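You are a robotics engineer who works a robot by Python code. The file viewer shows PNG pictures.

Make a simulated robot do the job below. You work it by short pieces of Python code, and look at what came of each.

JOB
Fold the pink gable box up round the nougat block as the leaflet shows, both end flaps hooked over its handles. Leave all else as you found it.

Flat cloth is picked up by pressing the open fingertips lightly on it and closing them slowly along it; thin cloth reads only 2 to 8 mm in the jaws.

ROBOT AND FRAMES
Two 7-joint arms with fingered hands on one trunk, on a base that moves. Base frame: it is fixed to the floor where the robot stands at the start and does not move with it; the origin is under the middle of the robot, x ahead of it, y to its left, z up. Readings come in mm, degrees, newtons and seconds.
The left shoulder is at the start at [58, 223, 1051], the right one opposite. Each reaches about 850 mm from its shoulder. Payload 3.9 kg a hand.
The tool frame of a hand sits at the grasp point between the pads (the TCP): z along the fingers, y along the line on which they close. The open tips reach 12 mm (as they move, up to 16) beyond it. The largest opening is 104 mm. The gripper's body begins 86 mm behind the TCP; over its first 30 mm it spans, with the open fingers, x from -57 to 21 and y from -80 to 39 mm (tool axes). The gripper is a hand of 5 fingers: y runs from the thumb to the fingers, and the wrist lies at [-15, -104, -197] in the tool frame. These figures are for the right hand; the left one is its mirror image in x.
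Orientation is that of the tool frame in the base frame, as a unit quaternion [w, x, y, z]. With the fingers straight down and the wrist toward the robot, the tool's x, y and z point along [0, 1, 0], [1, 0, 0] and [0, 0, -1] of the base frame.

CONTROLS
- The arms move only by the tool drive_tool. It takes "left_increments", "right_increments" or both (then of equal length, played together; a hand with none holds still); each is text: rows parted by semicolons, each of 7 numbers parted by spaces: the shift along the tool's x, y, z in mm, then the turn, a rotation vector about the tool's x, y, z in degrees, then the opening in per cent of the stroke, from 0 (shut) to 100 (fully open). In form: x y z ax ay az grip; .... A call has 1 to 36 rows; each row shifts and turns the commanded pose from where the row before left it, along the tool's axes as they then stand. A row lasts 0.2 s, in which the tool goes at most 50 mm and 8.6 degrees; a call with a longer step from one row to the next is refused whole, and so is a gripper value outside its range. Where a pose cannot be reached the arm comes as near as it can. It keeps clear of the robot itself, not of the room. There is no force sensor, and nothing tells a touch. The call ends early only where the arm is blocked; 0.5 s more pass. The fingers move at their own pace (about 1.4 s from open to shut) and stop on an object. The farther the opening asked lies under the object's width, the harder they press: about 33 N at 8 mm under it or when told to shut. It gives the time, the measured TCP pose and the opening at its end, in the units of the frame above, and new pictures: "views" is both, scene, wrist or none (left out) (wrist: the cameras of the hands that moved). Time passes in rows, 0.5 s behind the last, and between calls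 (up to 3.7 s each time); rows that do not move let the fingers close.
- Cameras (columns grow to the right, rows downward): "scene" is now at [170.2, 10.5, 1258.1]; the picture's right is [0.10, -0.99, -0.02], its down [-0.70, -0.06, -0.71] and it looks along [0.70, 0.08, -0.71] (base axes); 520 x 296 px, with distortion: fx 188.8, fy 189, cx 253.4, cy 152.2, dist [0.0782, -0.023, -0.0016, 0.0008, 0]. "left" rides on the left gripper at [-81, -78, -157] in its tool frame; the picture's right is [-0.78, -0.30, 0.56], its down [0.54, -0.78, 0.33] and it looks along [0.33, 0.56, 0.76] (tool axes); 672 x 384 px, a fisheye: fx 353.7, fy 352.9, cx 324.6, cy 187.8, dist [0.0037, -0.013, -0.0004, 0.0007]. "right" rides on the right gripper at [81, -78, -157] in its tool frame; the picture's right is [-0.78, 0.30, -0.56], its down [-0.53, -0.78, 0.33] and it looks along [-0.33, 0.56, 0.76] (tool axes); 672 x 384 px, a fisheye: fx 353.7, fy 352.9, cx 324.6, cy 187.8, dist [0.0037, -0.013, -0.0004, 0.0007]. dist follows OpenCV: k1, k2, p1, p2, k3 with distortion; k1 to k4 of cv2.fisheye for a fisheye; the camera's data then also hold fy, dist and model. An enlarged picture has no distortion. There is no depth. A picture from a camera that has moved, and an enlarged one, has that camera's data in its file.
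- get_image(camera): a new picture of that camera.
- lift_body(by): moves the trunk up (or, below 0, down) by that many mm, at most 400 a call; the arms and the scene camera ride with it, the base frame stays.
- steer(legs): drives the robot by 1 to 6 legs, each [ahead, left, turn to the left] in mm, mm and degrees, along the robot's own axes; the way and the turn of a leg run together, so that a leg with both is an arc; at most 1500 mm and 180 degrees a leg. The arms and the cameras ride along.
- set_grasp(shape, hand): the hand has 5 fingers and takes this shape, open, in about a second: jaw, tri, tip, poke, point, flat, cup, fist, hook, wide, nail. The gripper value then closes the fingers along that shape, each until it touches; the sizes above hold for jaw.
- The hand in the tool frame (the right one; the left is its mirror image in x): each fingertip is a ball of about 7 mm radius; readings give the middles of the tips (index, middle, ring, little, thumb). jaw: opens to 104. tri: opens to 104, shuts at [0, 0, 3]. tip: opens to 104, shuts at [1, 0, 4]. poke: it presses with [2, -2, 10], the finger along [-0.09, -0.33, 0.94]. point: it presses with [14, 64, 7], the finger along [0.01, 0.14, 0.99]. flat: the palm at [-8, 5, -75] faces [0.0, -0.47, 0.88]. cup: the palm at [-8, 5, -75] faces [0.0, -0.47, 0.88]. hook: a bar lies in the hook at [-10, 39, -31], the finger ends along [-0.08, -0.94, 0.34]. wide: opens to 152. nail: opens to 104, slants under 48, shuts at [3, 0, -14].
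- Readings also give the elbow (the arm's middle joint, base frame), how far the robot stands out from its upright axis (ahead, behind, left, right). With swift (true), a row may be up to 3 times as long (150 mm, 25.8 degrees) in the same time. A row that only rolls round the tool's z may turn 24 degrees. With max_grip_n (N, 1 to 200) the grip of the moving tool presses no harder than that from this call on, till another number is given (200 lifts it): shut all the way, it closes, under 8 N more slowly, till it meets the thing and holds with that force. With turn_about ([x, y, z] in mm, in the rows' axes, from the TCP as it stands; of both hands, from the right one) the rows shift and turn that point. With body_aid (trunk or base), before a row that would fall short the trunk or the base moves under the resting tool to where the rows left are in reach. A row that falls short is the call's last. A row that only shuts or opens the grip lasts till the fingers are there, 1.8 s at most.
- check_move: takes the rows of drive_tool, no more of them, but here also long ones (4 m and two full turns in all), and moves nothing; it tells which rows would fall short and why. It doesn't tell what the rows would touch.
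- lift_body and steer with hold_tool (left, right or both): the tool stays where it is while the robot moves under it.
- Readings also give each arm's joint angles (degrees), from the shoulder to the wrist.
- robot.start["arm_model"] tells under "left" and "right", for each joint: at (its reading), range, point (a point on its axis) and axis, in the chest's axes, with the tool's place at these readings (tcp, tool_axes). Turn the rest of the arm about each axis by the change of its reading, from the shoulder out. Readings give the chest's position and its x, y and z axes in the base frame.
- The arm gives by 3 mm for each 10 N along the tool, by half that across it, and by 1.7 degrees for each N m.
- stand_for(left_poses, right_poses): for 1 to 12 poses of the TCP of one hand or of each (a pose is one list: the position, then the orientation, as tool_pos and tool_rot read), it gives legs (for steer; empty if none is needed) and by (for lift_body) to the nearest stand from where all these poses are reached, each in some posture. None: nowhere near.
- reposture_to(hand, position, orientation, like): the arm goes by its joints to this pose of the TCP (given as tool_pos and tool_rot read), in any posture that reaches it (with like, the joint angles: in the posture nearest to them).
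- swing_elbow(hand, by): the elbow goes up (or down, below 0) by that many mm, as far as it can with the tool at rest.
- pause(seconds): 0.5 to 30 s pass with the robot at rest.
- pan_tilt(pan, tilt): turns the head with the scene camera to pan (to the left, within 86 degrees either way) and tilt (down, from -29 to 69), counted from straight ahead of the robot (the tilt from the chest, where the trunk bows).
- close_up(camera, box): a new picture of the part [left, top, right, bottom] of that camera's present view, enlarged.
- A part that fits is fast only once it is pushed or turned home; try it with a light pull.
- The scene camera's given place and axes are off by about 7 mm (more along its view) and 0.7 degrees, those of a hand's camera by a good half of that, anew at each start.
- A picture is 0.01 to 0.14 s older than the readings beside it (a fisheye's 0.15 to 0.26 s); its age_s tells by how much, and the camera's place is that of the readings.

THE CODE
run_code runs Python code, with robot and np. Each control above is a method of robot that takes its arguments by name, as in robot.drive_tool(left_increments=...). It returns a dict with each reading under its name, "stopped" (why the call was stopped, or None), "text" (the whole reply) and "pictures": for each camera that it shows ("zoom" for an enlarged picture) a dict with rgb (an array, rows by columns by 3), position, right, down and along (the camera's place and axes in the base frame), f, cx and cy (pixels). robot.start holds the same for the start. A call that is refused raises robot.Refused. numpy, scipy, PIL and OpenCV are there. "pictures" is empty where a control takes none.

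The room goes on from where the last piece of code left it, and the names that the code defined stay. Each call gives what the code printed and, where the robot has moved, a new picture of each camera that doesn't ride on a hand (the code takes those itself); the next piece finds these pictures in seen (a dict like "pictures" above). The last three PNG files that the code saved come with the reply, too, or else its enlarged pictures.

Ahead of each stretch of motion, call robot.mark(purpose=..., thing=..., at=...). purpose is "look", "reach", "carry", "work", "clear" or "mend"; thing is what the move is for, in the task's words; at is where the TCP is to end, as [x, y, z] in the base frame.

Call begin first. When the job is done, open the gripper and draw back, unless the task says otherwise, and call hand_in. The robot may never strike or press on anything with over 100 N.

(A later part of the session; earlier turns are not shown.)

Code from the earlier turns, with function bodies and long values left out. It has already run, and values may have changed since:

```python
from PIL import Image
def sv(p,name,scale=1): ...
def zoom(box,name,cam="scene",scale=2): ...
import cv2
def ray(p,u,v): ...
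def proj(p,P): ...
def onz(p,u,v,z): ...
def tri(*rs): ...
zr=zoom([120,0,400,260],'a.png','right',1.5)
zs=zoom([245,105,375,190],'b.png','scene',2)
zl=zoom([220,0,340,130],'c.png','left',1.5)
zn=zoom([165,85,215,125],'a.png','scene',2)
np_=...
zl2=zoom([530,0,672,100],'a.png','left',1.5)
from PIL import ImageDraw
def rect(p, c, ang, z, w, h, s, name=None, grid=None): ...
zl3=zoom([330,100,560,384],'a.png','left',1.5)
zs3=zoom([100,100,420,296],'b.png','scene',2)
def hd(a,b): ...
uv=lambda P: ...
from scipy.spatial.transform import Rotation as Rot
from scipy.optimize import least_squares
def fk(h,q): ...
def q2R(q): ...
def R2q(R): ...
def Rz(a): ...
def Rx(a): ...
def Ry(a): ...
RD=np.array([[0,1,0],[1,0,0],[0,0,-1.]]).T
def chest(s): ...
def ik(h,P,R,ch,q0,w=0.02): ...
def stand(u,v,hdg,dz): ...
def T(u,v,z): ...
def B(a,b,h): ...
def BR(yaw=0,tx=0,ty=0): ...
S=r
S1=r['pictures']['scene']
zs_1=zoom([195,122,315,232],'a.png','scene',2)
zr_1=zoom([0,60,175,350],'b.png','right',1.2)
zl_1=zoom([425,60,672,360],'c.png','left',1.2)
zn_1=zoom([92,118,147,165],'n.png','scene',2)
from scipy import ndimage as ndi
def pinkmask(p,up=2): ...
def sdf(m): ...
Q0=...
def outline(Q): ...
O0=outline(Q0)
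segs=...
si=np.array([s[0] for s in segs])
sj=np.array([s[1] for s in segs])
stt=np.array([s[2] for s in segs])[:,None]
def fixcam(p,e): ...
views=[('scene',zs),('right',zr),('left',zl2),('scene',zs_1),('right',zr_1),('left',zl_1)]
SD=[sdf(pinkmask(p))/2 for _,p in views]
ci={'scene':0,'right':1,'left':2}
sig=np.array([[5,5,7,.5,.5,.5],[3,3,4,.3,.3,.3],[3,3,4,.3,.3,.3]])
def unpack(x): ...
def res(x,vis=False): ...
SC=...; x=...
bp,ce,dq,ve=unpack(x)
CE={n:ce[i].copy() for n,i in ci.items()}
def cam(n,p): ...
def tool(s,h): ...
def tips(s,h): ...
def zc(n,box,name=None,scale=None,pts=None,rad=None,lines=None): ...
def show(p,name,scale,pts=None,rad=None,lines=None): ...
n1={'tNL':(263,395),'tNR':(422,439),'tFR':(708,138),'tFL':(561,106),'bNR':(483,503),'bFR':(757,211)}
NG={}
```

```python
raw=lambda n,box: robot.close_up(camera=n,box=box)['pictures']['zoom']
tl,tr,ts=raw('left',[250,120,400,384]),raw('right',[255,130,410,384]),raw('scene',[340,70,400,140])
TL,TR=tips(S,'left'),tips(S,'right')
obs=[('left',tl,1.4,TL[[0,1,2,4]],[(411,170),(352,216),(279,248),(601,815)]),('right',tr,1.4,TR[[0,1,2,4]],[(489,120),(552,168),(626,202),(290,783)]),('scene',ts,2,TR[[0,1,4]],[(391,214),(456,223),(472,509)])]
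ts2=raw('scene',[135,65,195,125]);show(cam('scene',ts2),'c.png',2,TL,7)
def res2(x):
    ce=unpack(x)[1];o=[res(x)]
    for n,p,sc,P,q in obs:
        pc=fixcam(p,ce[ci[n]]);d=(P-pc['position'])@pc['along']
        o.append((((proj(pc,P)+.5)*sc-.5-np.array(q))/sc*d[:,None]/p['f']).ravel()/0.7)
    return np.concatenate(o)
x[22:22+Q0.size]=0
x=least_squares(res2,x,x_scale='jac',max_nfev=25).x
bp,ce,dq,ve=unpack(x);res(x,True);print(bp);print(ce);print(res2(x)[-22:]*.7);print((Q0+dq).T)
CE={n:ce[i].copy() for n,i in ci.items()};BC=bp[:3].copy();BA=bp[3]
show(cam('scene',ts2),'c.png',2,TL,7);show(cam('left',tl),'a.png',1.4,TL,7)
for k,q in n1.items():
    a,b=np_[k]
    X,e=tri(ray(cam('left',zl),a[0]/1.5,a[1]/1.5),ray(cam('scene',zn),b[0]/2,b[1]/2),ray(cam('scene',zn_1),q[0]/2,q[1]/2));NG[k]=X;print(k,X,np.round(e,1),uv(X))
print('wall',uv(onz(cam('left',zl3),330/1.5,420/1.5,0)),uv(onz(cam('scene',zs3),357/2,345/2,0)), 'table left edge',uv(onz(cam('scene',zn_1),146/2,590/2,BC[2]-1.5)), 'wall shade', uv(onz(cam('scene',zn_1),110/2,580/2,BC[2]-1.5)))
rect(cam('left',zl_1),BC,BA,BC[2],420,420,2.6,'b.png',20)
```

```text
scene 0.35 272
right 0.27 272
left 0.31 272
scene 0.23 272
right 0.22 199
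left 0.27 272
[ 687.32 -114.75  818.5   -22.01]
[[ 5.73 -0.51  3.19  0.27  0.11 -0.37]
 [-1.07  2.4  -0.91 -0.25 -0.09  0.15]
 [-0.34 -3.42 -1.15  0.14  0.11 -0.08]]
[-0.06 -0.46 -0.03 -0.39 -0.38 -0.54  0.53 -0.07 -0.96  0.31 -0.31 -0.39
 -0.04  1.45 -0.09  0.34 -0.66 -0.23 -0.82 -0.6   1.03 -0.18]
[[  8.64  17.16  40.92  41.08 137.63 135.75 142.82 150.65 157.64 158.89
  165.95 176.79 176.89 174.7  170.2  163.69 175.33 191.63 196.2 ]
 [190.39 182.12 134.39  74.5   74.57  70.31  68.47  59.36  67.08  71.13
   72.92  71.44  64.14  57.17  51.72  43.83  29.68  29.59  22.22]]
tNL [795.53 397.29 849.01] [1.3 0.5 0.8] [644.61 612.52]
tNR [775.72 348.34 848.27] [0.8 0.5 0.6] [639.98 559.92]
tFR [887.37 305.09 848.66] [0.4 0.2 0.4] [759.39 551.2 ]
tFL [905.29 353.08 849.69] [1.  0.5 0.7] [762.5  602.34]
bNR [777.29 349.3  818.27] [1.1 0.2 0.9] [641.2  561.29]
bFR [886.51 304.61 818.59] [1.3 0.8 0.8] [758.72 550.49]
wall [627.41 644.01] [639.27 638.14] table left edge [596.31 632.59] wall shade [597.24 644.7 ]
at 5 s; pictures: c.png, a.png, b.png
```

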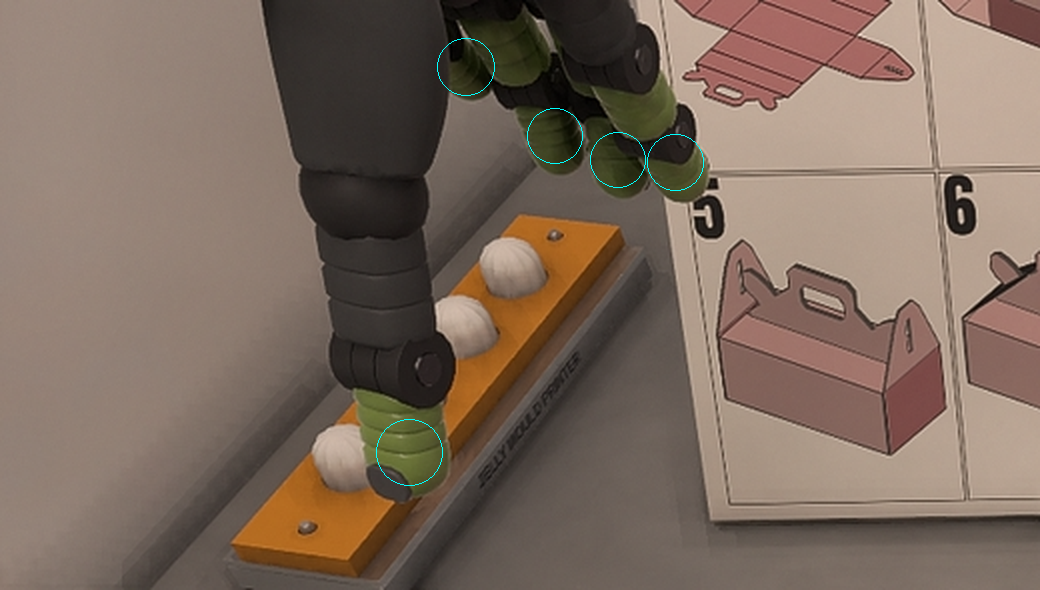

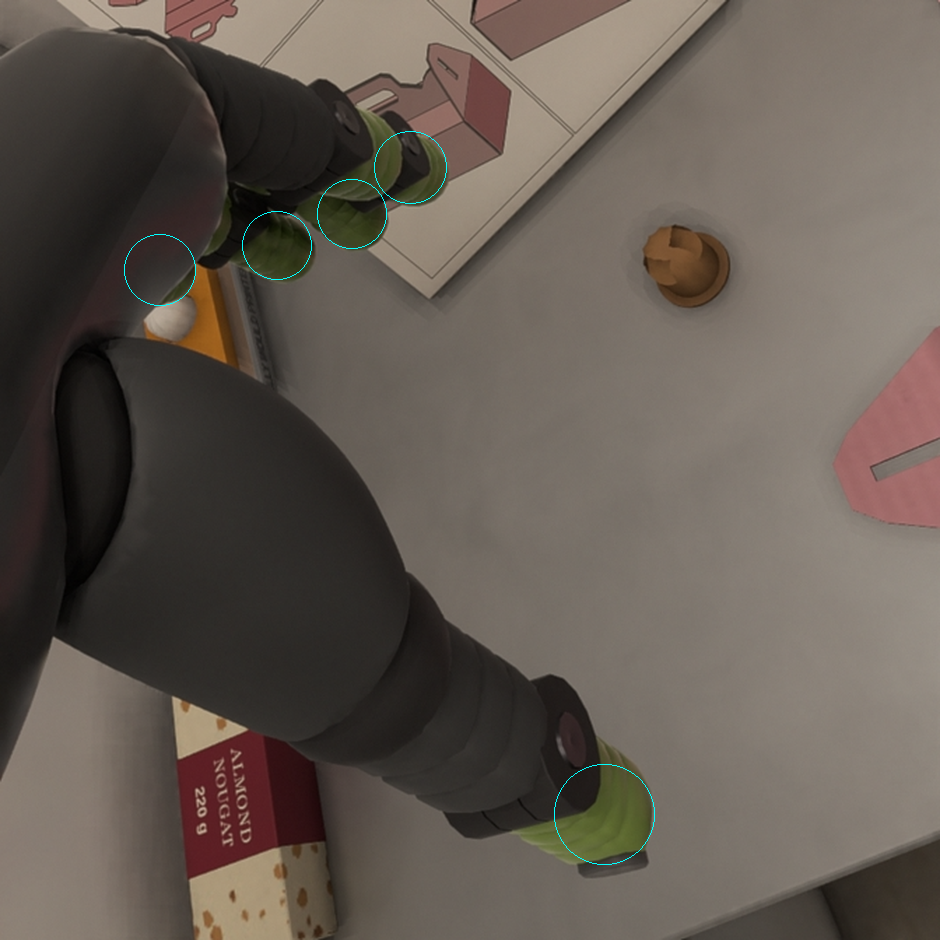

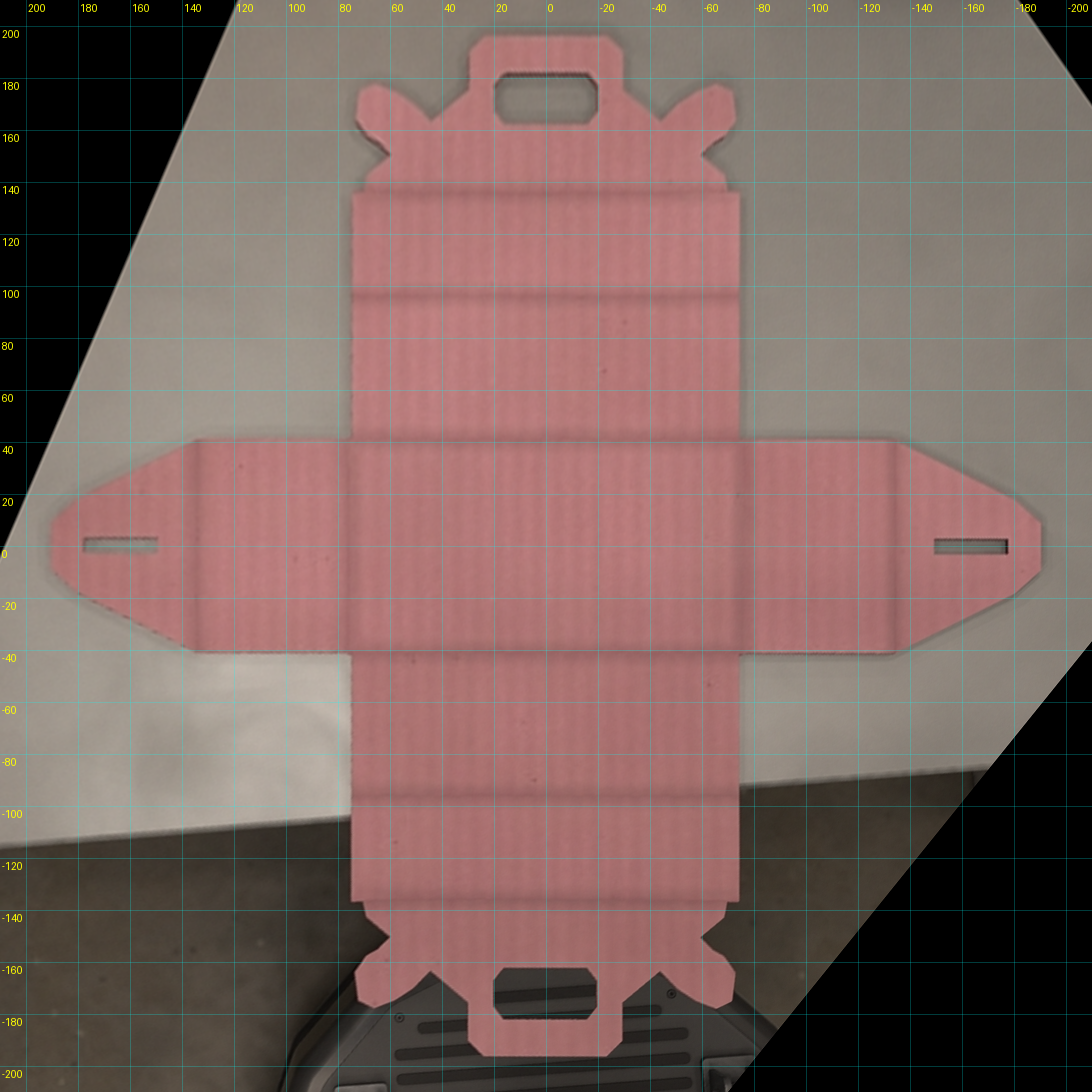

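```python
from scipy.spatial.transform import Slerp
CMD={h:list(tool(S,h))+[100.] for h in ('left','right')}
def ang(R1,R2): return np.degrees(Rot.from_matrix(R1.T@R2).magnitude())
def path(h,wps,v=40,w=7.5,ease=True,smooth=1,n=None):
    # wps: list of (P,R,grip); returns list of poses, one per row
    W=[tuple(CMD[h])]+[(np.array(p,float),R,g) for p,R,g in wps]
    cost=[max(np.linalg.norm(b[0]-a[0])/v,ang(a[1],b[1])/w,1e-3) for a,b in zip(W,W[1:])]
    cs=np.r_[0,np.cumsum(cost)];tot=cs[-1]
    if n is None: n=max(1,int(np.ceil(tot+(1.4 if ease and tot>1.5 else 0))))
    wt=np.ones(n)
    if ease and n>3: wt[0]=.55;wt[-1]=.35;wt[-2]=.75
    s=np.cumsum(wt)/wt.sum()*tot
    sl=Slerp(cs,Rot.from_matrix([x[1] for x in W]));PP=np.array([x[0] for x in W]);G=[x[2] for x in W]
    out=[(np.array([np.interp(t,cs,PP[:,k]) for k in range(3)]),sl(min(t,tot)).as_matrix(),float(np.interp(t,cs,G))) for t in s]
    for _ in range(smooth if len(wps)>1 else 0):
        P=[W[0][0]]+[o[0] for o in out]
        out=[((P[i]+2*P[i+1]+P[i+2])/4,)+o[1:] if i<len(out)-1 else o for i,o in enumerate(out)]
    return out
def rows(h,poses):
    P,R,g=CMD[h];o=[]
    for p,r,g in poses:
        d=R.T@(p-P);rv=np.degrees(Rot.from_matrix(R.T@r).as_rotvec())
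        o.append(' '.join('%.3f'%v for v in list(d)+list(rv))+' %.1f'%g);P,R=p,r
    return '; '.join(o)
def check(left=None,right=None):
    kw={h+'_increments':rows(h,p) for h,p in (('left',left),('right',right)) if p}
    print(robot.check_move(**kw)['text'])
def tob(P): return (np.array(P)-BC)@Rz(BA)
def go(left=None,right=None,views='none',**kw):
    global S
    ps={h:list(p) for h,p in (('left',left),('right',right)) if p}
    n=max(len(p) for p in ps.values())
    for h in ps: ps[h]+= [ps[h][-1]]*(n-len(ps[h]))
    a={h+'_increments':rows(h,p) for h,p in ps.items()}
    if views!='none': a['views']=views
    S=robot.drive_tool(**a,**kw)
    if S['stopped']: print('STOPPED',S['stopped']);print(S['text'])
    for h,p in ps.items():
        CMD[h]=list(p[-1]);P,R=tool(S,h)
        print(h,'t',S['t'],'rows',n,'box',tob(P).round(1),'err',((P-CMD[h][0])@Rz(BA)).round(1),'rot',np.degrees(Rot.from_matrix(CMD[h][1].T@R).as_rotvec()).round(1),'open',S[h+'_opening'],'q',np.round(S[h+'_joint angles']).astype(int),'elbow v',uv(S[h+'_elbow']).round(),round(S[h+'_elbow'][2]))
        if S['stopped']: CMD[h][:2]=[P,R]
    return S
def hold(h,n,g=None): return [(CMD[h][0],CMD[h][1],CMD[h][2] if g is None else g)]*n
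NC=np.mean([NG[k] for k in ('tNL','tNR','tFR','tFL')],0);NA=-21.6
RN=Rz(NA+90)@RD@Rx(-10);print(RN.round(2))
NU=Rz(NA)@[1,0,0];NV=Rz(NA)@[0,1,0]
PG=np.r_[NC[:2],817.5+21]+6*NU-1.5*NV
pl=path('left',[(PG+[0,0,110]-30*NV,RN,64/1.04),(PG+[0,0,50]-6*NV,RN,64/1.04)],w=7.8)
check(left=pl);print(len(pl))
q=S['left_joint angles']
for p,R,g in pl[::2]:
    q,e,pts=ik('left',p,R,chest(S),q);print(np.round(q),uv(pts[3]).round())
```

```text
[[-0.93  0.36  0.06]
 [ 0.37  0.92  0.16]
 [ 0.    0.17 -0.98]]
every row is in reach
left fingertips at the last pose, as now bent (base frame): [[870.0, 394.0, 896.0], [854.0, 401.0, 896.0], [839.0, 407.0, 900.0], [822.0, 407.0, 918.0], [822.0, 289.0, 877.0]]
15
[  64.   56.  -25.  122.   63. -110.   44.] [434. 484.]
[  59.   60.  -26.  122.   54. -109.   52.] [409. 497.]
[  54.   64.  -27.  121.   46. -109.   61.] [390. 506.]
[  50.   65.  -29.  117.   38. -109.   69.] [380. 509.]
[  48.   64.  -31.  110.   30. -111.   76.] [380. 507.]
[  48.   62.  -32.  100.   24. -112.   83.] [387. 501.]
[  46.   60.  -34.   90.   19. -109.   89.] [392. 494.]
[  43.   59.  -34.   86.   19. -102.   91.] [385. 493.]
at 5 s; pictures: scene
```

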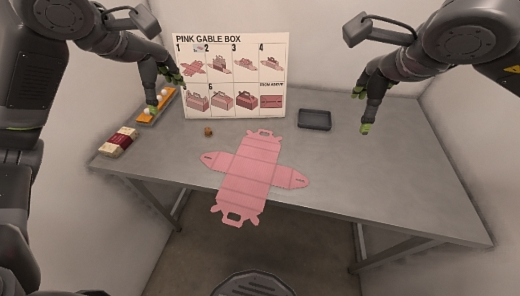

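```python
robot.mark(purpose="reach",thing="nougat block",at=PG.round().tolist())
go(left=pl,views='wrist')
nb=[np.array([NG[k] for k in ('tNL','tNR','tFR','tFL','tNL')])]
show(cam('left',S['pictures']['left']),'a.png',1.5,tips(S,'left'),7,nb)
zc('scene',[70,85,170,170],'b.png',pts=tips(S,'left'),rad=7,lines=nb)
print(S['left_fingertips'],[uv(t).round(1) for t in tips(S,'left')])
```

```text
left t 9.5 rows 15 box [-26.2 479.7  70.1] err [-0.2 -2.2  0.1] rot [ 0.2 -0.   0.3] open 64.6 q [  47   63  -42   88   24 -101   95] elbow v [385. 506.] 1050
[[-6.0, 39.2, 4.0], [10.9, 39.0, 2.5], [26.4, 40.3, -0.2], [42.5, 42.7, -11.2], [0.9, -39.8, 3.3]] [array([715.9, 610. ]), array([699.1, 611. ]), array([683.7, 613.1]), array([667.7, 615. ]), array([702.4, 532.9])]
at 9 s; pictures: scene, a.png, b.png
```

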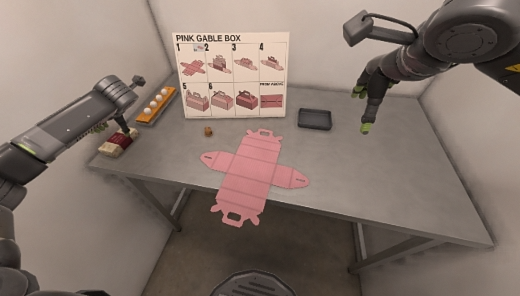

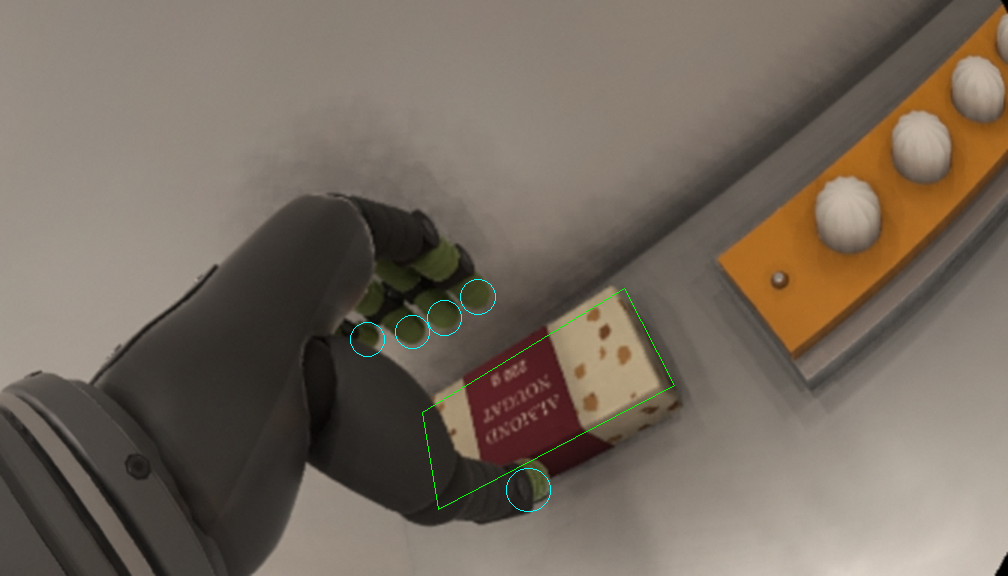

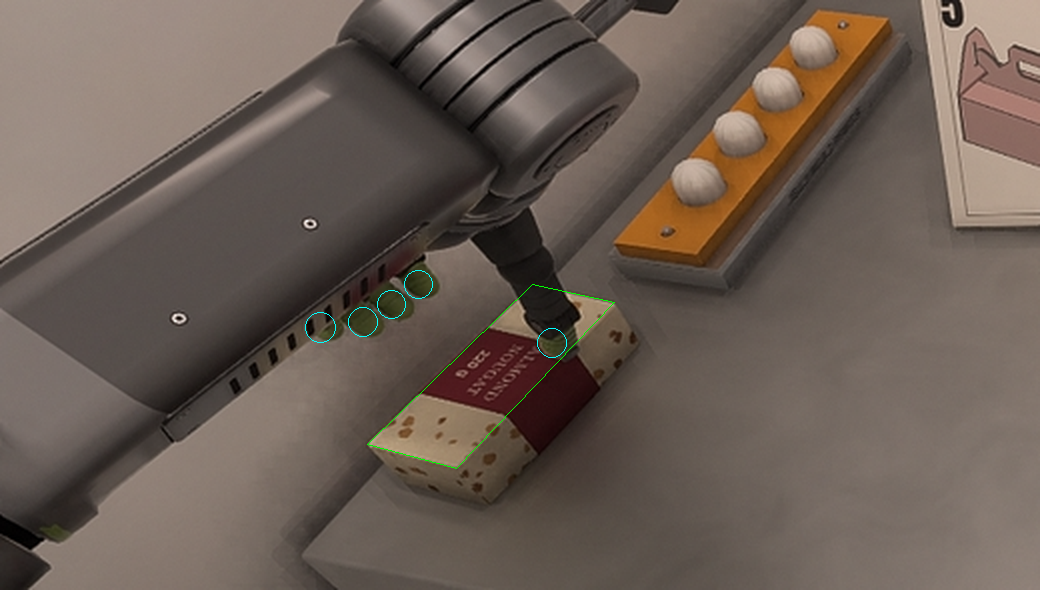

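```python
r=robot.get_image(camera='left');print(r['text'])
show(cam('left',r['pictures']['left']),'a.png',1.5,tips(S,'left'),7,nb)
print(r['pictures']['left']['position'],S['pictures']['left']['position'])
zc('left',[220,100,480,330],'b.png',pts=tips(S,'left'),rad=7,lines=nb)
```

```text
taken
[ 879.2  213.8 1029.3] [ 879.2  213.8 1029.3]
at 9 s; pictures: a.png, b.png
```

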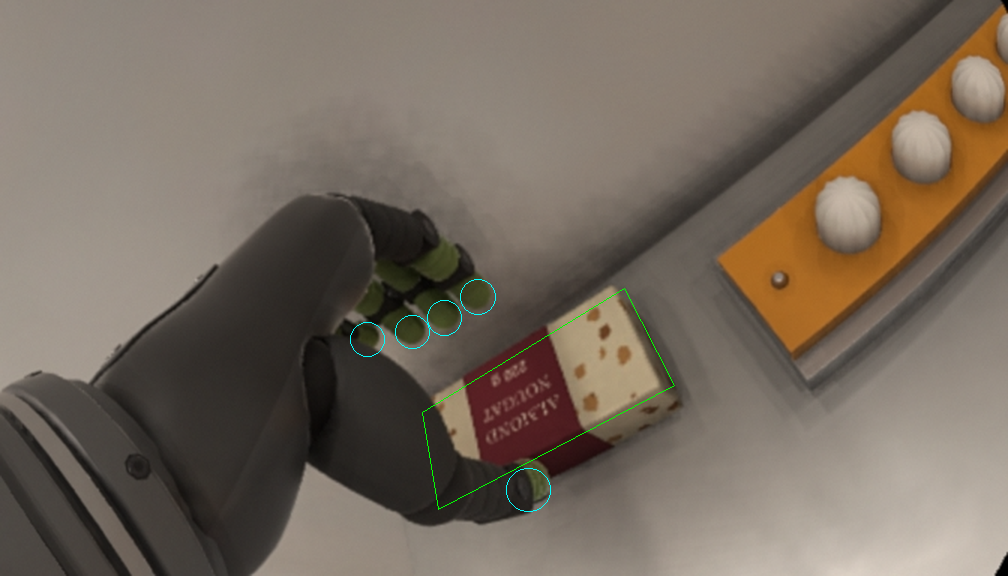

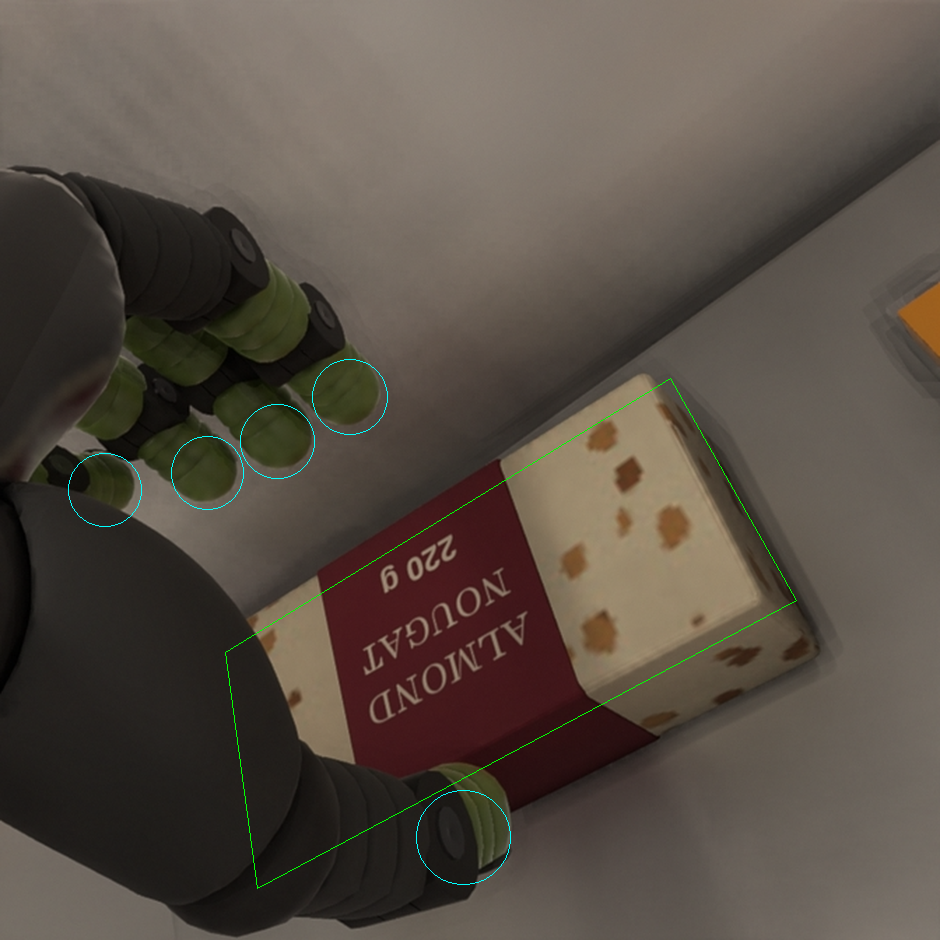

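```python
zl_2=raw('left',[220,100,480,330])
pt_obs={k:[('left',zl,np.array(np_[k][0])/1.5),('scene',zn,np.array(np_[k][1])/2),('scene',zn_1,np.array(n1[k])/2)] for k in n1}
for k,q in {'tFL':(648,372),'tFR':(766,600),'bFR':(821,652)}.items(): pt_obs[k].append(('left',zl_2,np.array(q)/1.4))
# band corners
pt_obs['bandFL']=[('left',zl,np.array([398,540])/1.5),('scene',zn,np.array([470,209])/2),('scene',zn_1,np.array([482,182])/2),('left',zl_2,np.array([499,460])/1.4)]
pt_obs['bandFR']=[('left',zl,np.array([561,452])/1.5),('scene',zn,np.array([615,252])/2),('scene',zn_1,np.array([634,218])/2),('left',zl_2,np.array([587,694])/1.4)]
pt_obs['bandFRb']=[('left',zl,np.array([641,530])/1.5),('scene',zn,np.array([639,349])/2),('scene',zn_1,np.array([683,293])/2),('left',zl_2,np.array([660,737])/1.4)]
pt_obs['bandNL']=[('left',zl,np.array([381,693])/1.5),('scene',zn,np.array([349,290])/2),('scene',zn_1,np.array([355,302])/2),('left',zl_2,np.array([317,576])/1.4)]
def res3(x):
    ce=unpack(x)[1];o=[res2(x)]
    for k,L in pt_obs.items():
        rs=[ray(fixcam(p,ce[ci[n]]),*q) for n,p,q in L];X,_=tri(*rs)
        for oo,d in rs: o.append((np.eye(3)-np.outer(d,d))@(X-oo)/0.8)
    return np.concatenate(o)
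for k,L in pt_obs.items():
    X,e=tri(*[ray(cam(n,p),*q) for n,p,q in L]);print(k,X,np.round(e,1),uv(X))
x3=least_squares(res3,x,x_scale='jac',max_nfev=25).x
bp,ce,dq,ve=unpack(x3);res(x3,True);print(bp);print(ce);print(res2(x3)[-22:]*.7)
for k,L in pt_obs.items():
    X,e=tri(*[ray(fixcam(p,ce[ci[n]]),*q) for n,p,q in L]);print(k,X,np.round(e,1),uv(X))
```

```text
tNL [795.53 397.29 849.01] [1.3 0.5 0.8] [644.61 612.52]
tNR [775.72 348.34 848.27] [0.8 0.5 0.6] [639.98 559.92]
tFR [884.6  304.85 850.81] [0.1 1.2 1.6 2.8] [756.81 550.16]
tFL [903.46 353.02 851.45] [0.2 1.5 1.6 3. ] [760.77 601.74]
bNR [777.29 349.3  818.27] [1.1 0.2 0.9] [641.2  561.29]
bFR [884.24 304.92 820.58] [1.  1.4 2.3 3.8] [756.46 550.12]
bandFL [871.43 366.14 851.95] [0.6 1.3 2.6 3.3] [726.31 604.92]
bandFR [852.26 317.09 851.35] [0.2 1.1 2.3 3.1] [722.31 552.41]
bandFRb [851.79 317.22 820.47] [0.6 1.4 2.  3.5] [721.83 552.4 ]
bandNL [825.61 384.   852.19] [0.4 1.5 1.9 2.9] [677.26 608.6 ]
scene 0.32 272
right 0.29 272
left 0.32 272
scene 0.24 272
right 0.22 199
left 0.29 272
[ 686.55 -114.24  819.55  -21.85]
[[ 7.76 -0.    1.81  0.35 -0.19 -0.4 ]
 [-0.84  2.74 -1.67 -0.15 -0.15  0.04]
 [ 0.2  -3.29 -2.71  0.02  0.   -0.21]]
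[-0.07 -1.01  0.04 -1.05 -0.21 -1.29 -0.1  -1.38 -0.98  0.42 -0.37 -0.27
 -0.16  1.58 -0.23 -0.09 -0.46  0.1  -0.59 -0.3   0.79 -0.03]
tNL [792.18 398.04 852.2 ] [0.3 0.3 0. ] [641.19 612.26]
tNR [772.51 349.09 851.39] [0.1 0.2 0.3] [636.69 559.7 ]
tFR [884.14 306.41 851.7 ] [0.6 0.1 0.5 0.1] [755.92 551.52]
tFL [903.22 355.07 852.09] [0.3 0.2 0.2 0.3] [759.94 603.64]
bNR [773.94 350.02 821.63] [0.3 0.4 0.1] [637.78 561.  ]
bFR [883.7  306.45 821.54] [0.8 0.8 0.6 0.9] [755.49 551.43]
bandFL [870.93 368.1  852.63] [0.2 0.2 0.9 0.7] [725.25 606.65]
bandFR [851.64 318.58 852.2 ] [0.2 0.4 0.7 0.4] [721.28 553.66]
bandFRb [851.13 318.69 821.38] [0.6 0.2 0.3 0.7] [720.76 553.61]
bandNL [824.7  385.76 852.99] [0.1 0.3 0.2 0.4] [675.88 610.02]
at 9 s; pictures: 053_zoom.png
```

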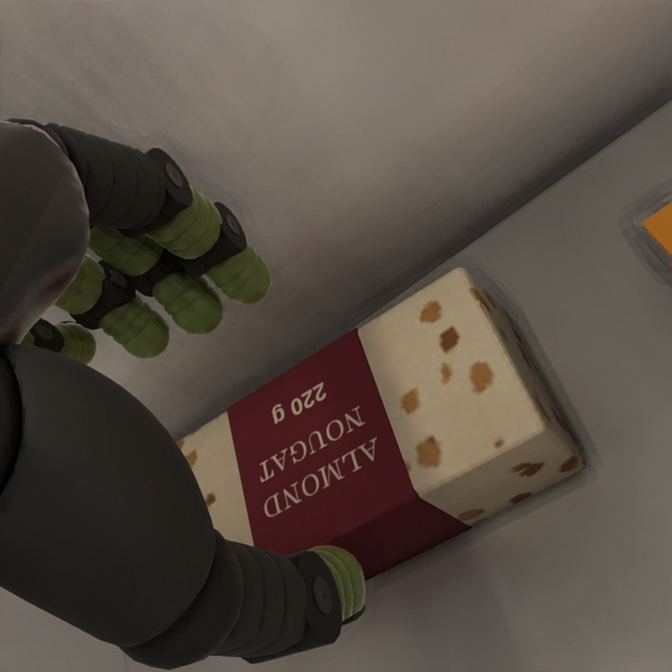

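```python
x=x3;CE={n:ce[i].copy() for n,i in ci.items()};BC=bp[:3].copy();BA=bp[3]
for k in NG: NG[k]=tri(*[ray(cam(n,p),*q) for n,p,q in pt_obs[k]])[0]
NC=np.mean([NG[k] for k in ('tNL','tNR','tFR','tFL')],0)
PG=np.r_[NC[:2],820.5+21]+6*NU+0*NV
g=64/1.04
pl=path('left',[(PG+[0,0,26],RN,g),(PG,RN,g)],v=16)
pl+= [(PG,RN,0.)]*2
robot.mark(purpose="reach",thing="nougat block",at=PG.round().tolist())
go(left=pl,views='wrist',max_grip_n=18)
print(S['left_fingertips'],[uv(t).round(1) for t in tips(S,'left')])
nb=[np.array([NG[k] for k in ('tNL','tNR','tFR','tFL','tNL')])]
zc('left',[220,100,480,330],'b.png',pts=tips(S,'left'),rad=7,lines=nb);
```

```text
left t 12.1 rows 7 box [-26.3 486.9  22. ] err [ 0.6 -2.4  0. ] rot [ 0.2 -0.   0.3] open 48.4 q [ 43  62 -44  84  23 -95  98] elbow v [382. 497.] 1040
[[-5.5, 31.0, 3.8], [10.7, 31.7, 3.7], [26.7, 32.6, 0.0], [43.4, 29.1, -11.4], [-0.3, -32.7, 3.1]] [array([713. , 609.5]), array([696.9, 611.5]), array([681. , 613.1]), array([663.9, 609.2]), array([702.5, 547.3])]
at 12 s; pictures: scene, b.png
```

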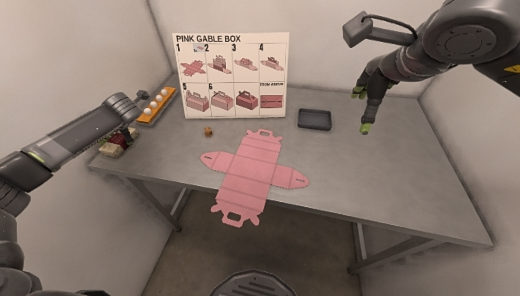

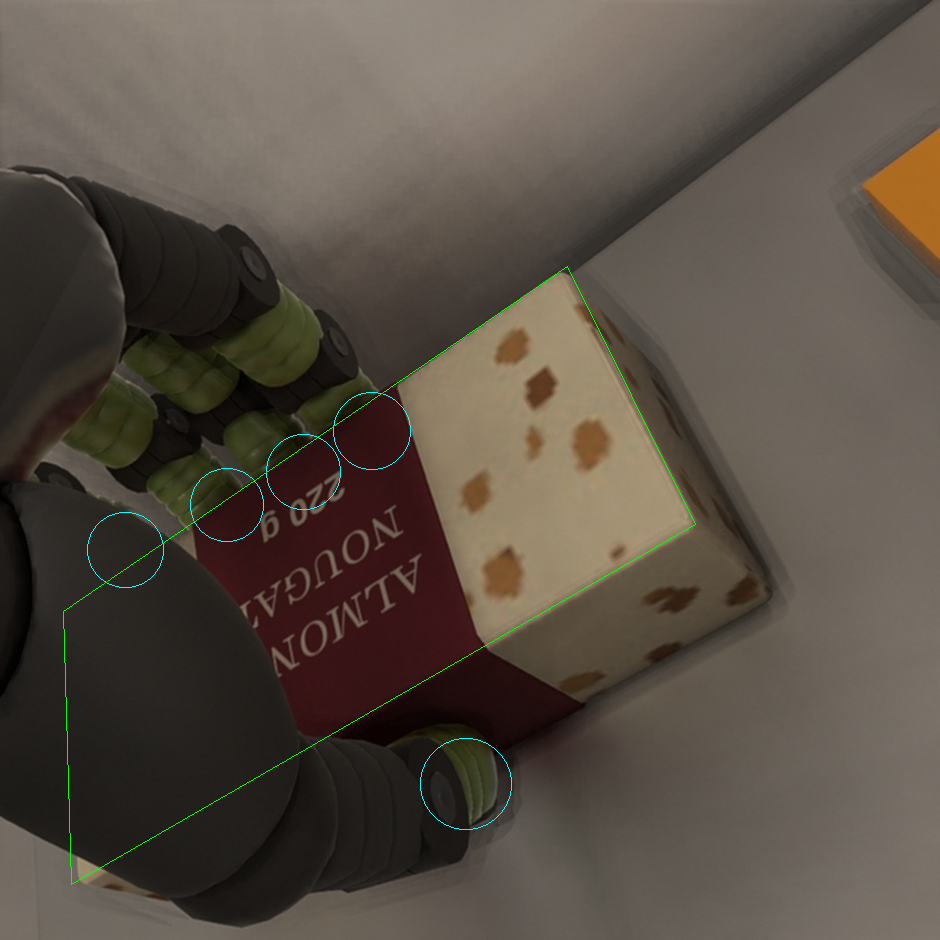

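```python
def sync(h): CMD[h][:2]=list(tool(S,h))
sync('left');P0,R0_=tool(S,'left')
dR=Rz(BA-NA-90);off=dR@(P0-np.r_[NC[:2],P0[2]])
PP=np.r_[BC[:2],P0[2]+1.8]+off;RP=dR@R0_
pl=path('left',[(P0+[0,0,22]-6*NV,R0_,0),(P0+[0,0,55]-50*NV,Rz(-6)@R0_,0),(PP+[0,0,55]+Rz(BA)@[0,50,0],Rz(4)@RP,0),(PP+[0,0,22],RP,0)],v=38,w=7.5)
print(len(pl));check(left=pl)
robot.mark(purpose="carry",thing="nougat block",at=PP.round().tolist())
go(left=pl,views='wrist')
def Bp(L): return np.array([B(*p) for p in L])
fl=Bp([(40.5,75,0),(40.5,-75,0),(-40.5,-75,0),(-40.5,75,0),(40.5,75,0)])
ng=Bp([(26,60,31+22),(26,-60,53),(-26,-60,53),(-26,60,53),(26,60,53)])
zc('scene',[195,122,315,232],'a.png',lines=[fl,ng]);zc('left',[200,60,560,384],'b.png',lines=[fl,ng]);
```

```text
16
every row is in reach
left fingertips at the last pose, as now bent (base frame): [[710.0, -135.0, 865.0], [716.0, -119.0, 865.0], [722.0, -104.0, 869.0], [724.0, -87.0, 881.0], [653.0, -106.0, 855.0]]
left t 15.8 rows 16 box [-4.9 -5.9 44.7] err [-2.5  0.7 -1.1] rot [-0.   0.4 -0.3] open 46.4 q [ 49  36 -65 124  15 -88  66] elbow v [462. 395.] 973
at 16 s; pictures: scene, a.png, b.png
```

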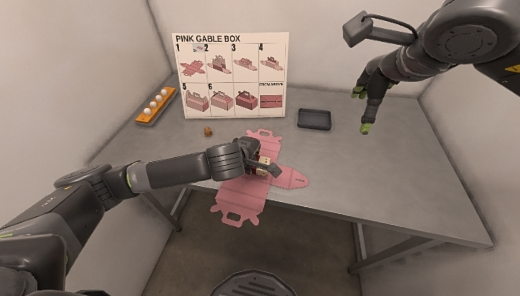

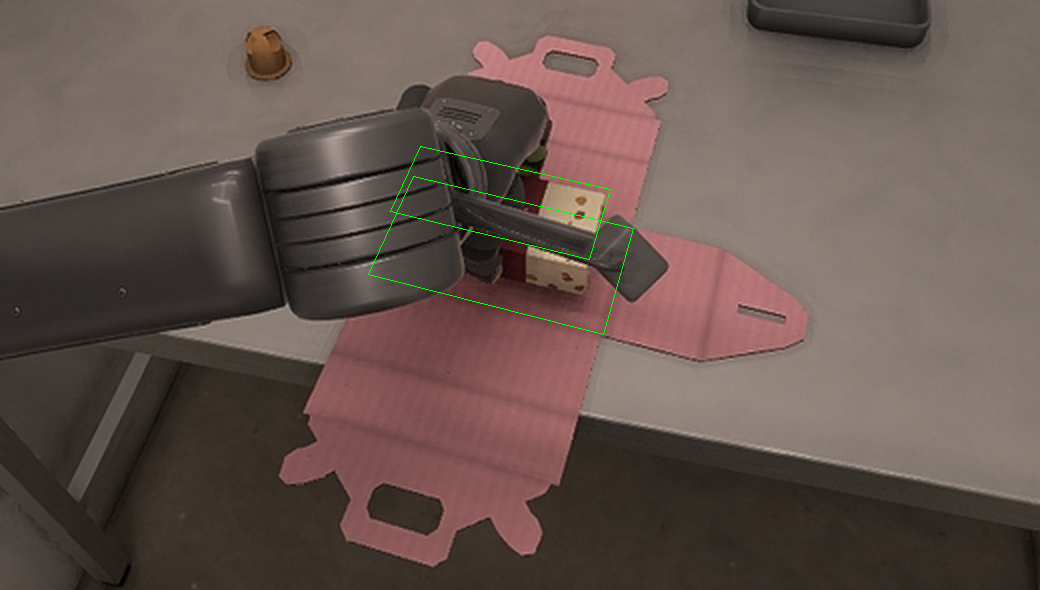

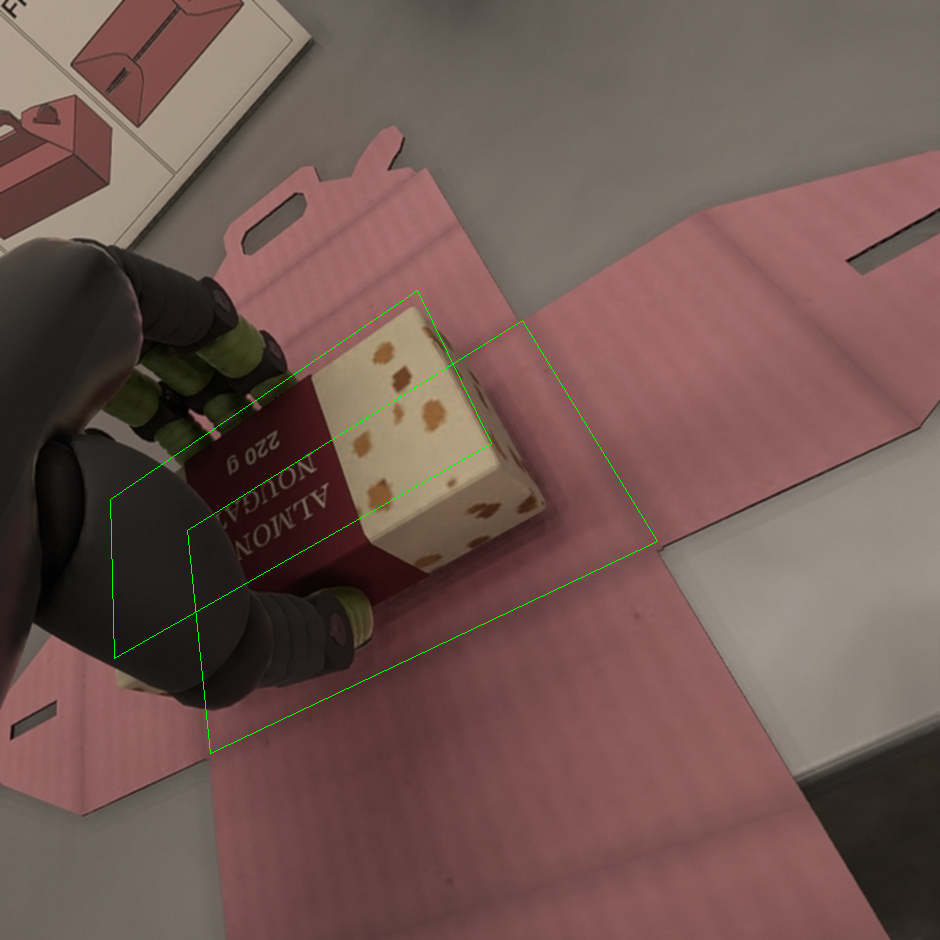

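```python
cor=Rz(BA)@[3.0,-0.5,0]
pl=path('left',[(PP+cor+[0,0,6],RP,0),(PP+cor,RP,0)],v=10,ease=False,n=4)
pl+=[(PP+cor,RP,0)]
robot.mark(purpose="carry",thing="nougat block",at=PP.round().tolist())
go(left=pl)
robot.mark(purpose="clear",thing="nougat block",at=B(-60,130,110).round().tolist())
pl=hold('left',1,68)
CMD['left'][2]=68
pl+=path('left',[(PP+cor+[0,0,40],RP,68),(B(-15,45,95),BR(0,-8,-8),68),(B(-90,150,100),BR(0,-5,-30),68)],v=40)
print(BR(0,0,-70).round(2));check(left=pl)
go(left=pl,views='wrist')
ng=Bp([(26,60,31),(26,-60,31),(-26,-60,31),(-26,60,31),(26,60,31)])
zc('scene',[195,122,315,232],'a.png',lines=[fl,ng]);show(cam('left',S['pictures']['left']),'b.png',1.5,lines=[fl,ng])
```

```text
left t 17.4 rows 5 box [ 0.5 -3.2 24.5] err [-0.1  3.9  0.7] rot [ 0.3  0.4 -0.3] open 46.4 q [ 48  36 -66 122  13 -85  66] elbow v [461. 395.] 966
[[ 0.13  0.93 -0.35]
 [ 0.32 -0.37 -0.87]
 [-0.94  0.   -0.34]]
every row is in reach
left fingertips at the last pose, as now bent (base frame): [[685.0, 43.0, 921.0], [691.0, 55.0, 913.0], [699.0, 70.0, 908.0], [701.0, 90.0, 910.0], [628.0, 72.0, 912.0]]
left t 21.2 rows 9 box [-89.  152.9  99.6] err [ 1.   2.9 -0.4] rot [-0.2  0.4 -0.1] open 71.6 q [ 31  92 -48 131  68 -24  54] elbow v [275. 545.] 1160
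at 21 s; pictures: scene, a.png, b.png
```

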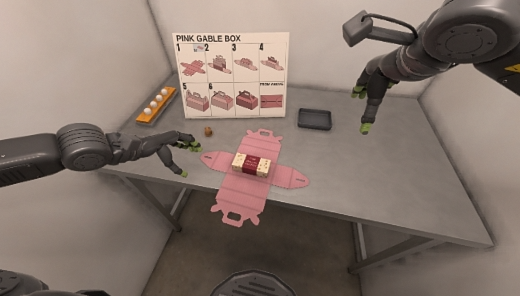

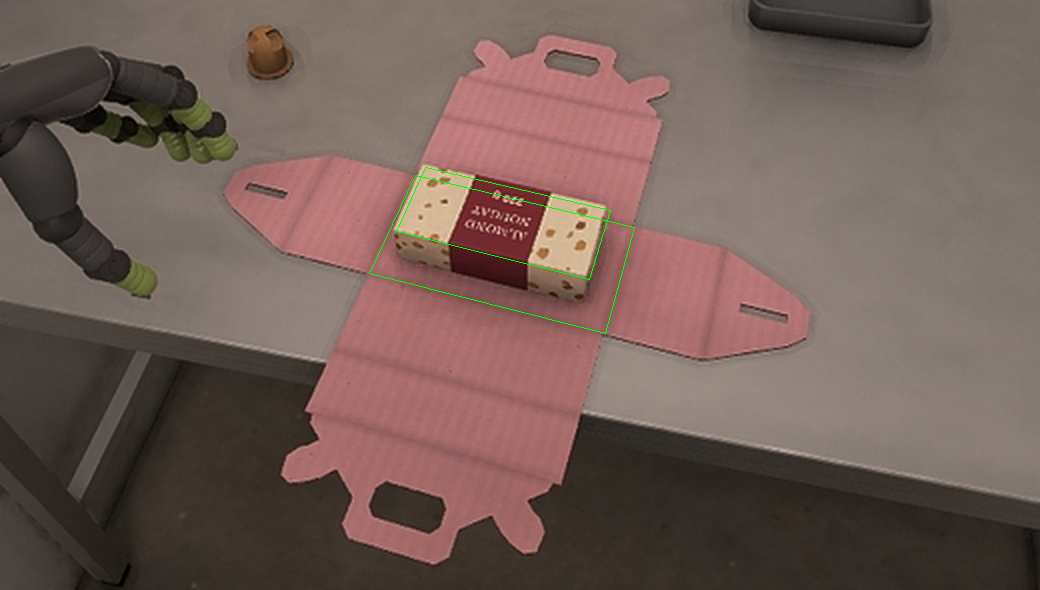

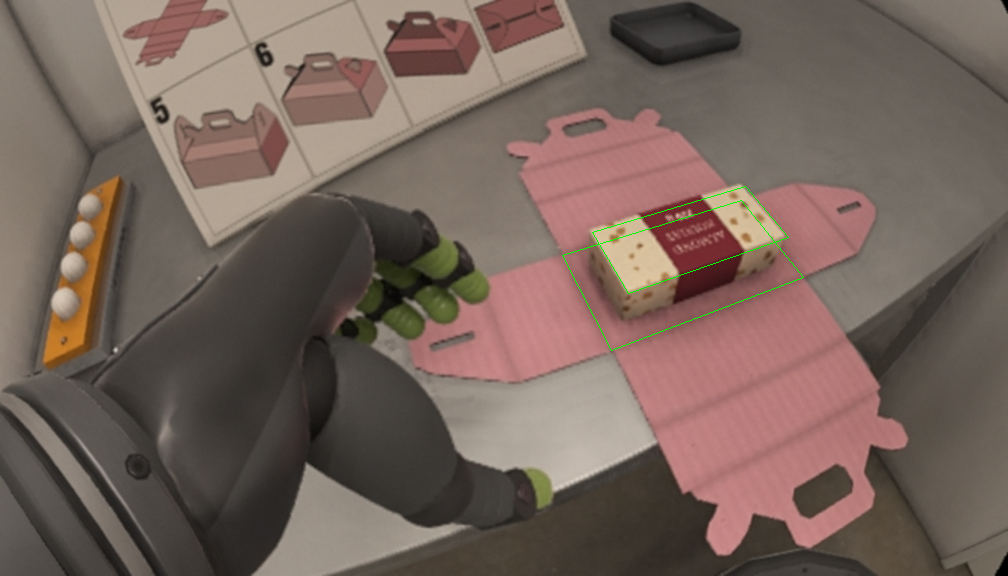

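```python
robot.mark(purpose="reach",thing="side walls of the pink gable box",at=B(-190,50,-20).round().tolist())
S=robot.set_grasp(shape='point',hand='left');print(S['left_fingertips'],S['left_opening'],tob(S['left_tool_pos']))
S=robot.set_grasp(shape='nail',hand='right');print(S['right_fingertips'],S['right_opening'])
sync('left');sync('right');CMD['left'][2]=100
for tx in (0,8,12,16):
  for yaw in (0,15,30):
    q,e,pts=ik('right',B(185,0,-10),BR(yaw,tx),chest(S),S['right_joint angles']);print(tx,yaw,np.round(q),round(e,1))
zc('scene',[90,115,215,190],'a.png',pts=tips(S,'left'),rad=7);zc('right',[255,130,440,384],'b.png',pts=tips(S,'right'),rad=7);
print(tob(onz(cam('scene',S1),185,118.5,819)),tob(onz(cam('scene',S1),285,117,819)))
```

```text
[[-13.0, 64.3, -0.1], [9.1, -8.2, -51.9], [25.4, -10.6, -58.4], [36.7, -9.6, -60.0], [-19.3, 33.0, -27.6]] 0.1 [-89.22 152.82  99.45]
[[0.2, 57.8, 1.5], [-9.0, -2.6, -41.1], [-25.1, -7.4, -51.6], [-36.3, -8.1, -57.2], [0.1, -59.4, 1.9]] 97.6
0 0 [  76.  -13.  -88.   34. -137.   60. -115.] 0.0
0 15 [  75.   -8.  -86.   40. -133.   53. -131.] 0.0
0 30 [  75.   -5.  -82.   40. -125.   48. -153.] 0.0
8 0 [  78.  -23.  -85.   11. -124.   57. -133.] 2.0
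8 15 [  77.  -18.  -80.   17. -123.   54. -149.] 0.2
8 30 [  77.  -18.  -75.   15. -117.   52. -171.] 0.3
12 0 [  79.  -23.  -86.    9. -119.   57. -136.] 9.2
12 15 [  78.  -23.  -76.    8. -121.   54. -156.] 7.2
12 30 [  80.  -19.  -96.   12.  -95.   51. -172.] 8.6
16 0 [  79.  -23.  -83.    8. -118.   58. -139.] 16.6
16 15 [  79.  -22.  -75.    7. -120.   56. -157.] 15.8
16 30 [  81.  -20.  -97.   11.  -93.   53. -172.] 17.5
[165.55 348.85  -0.55] [295.74 -57.69  -0.55]
at 25 s; pictures: scene, a.png, b.png
```

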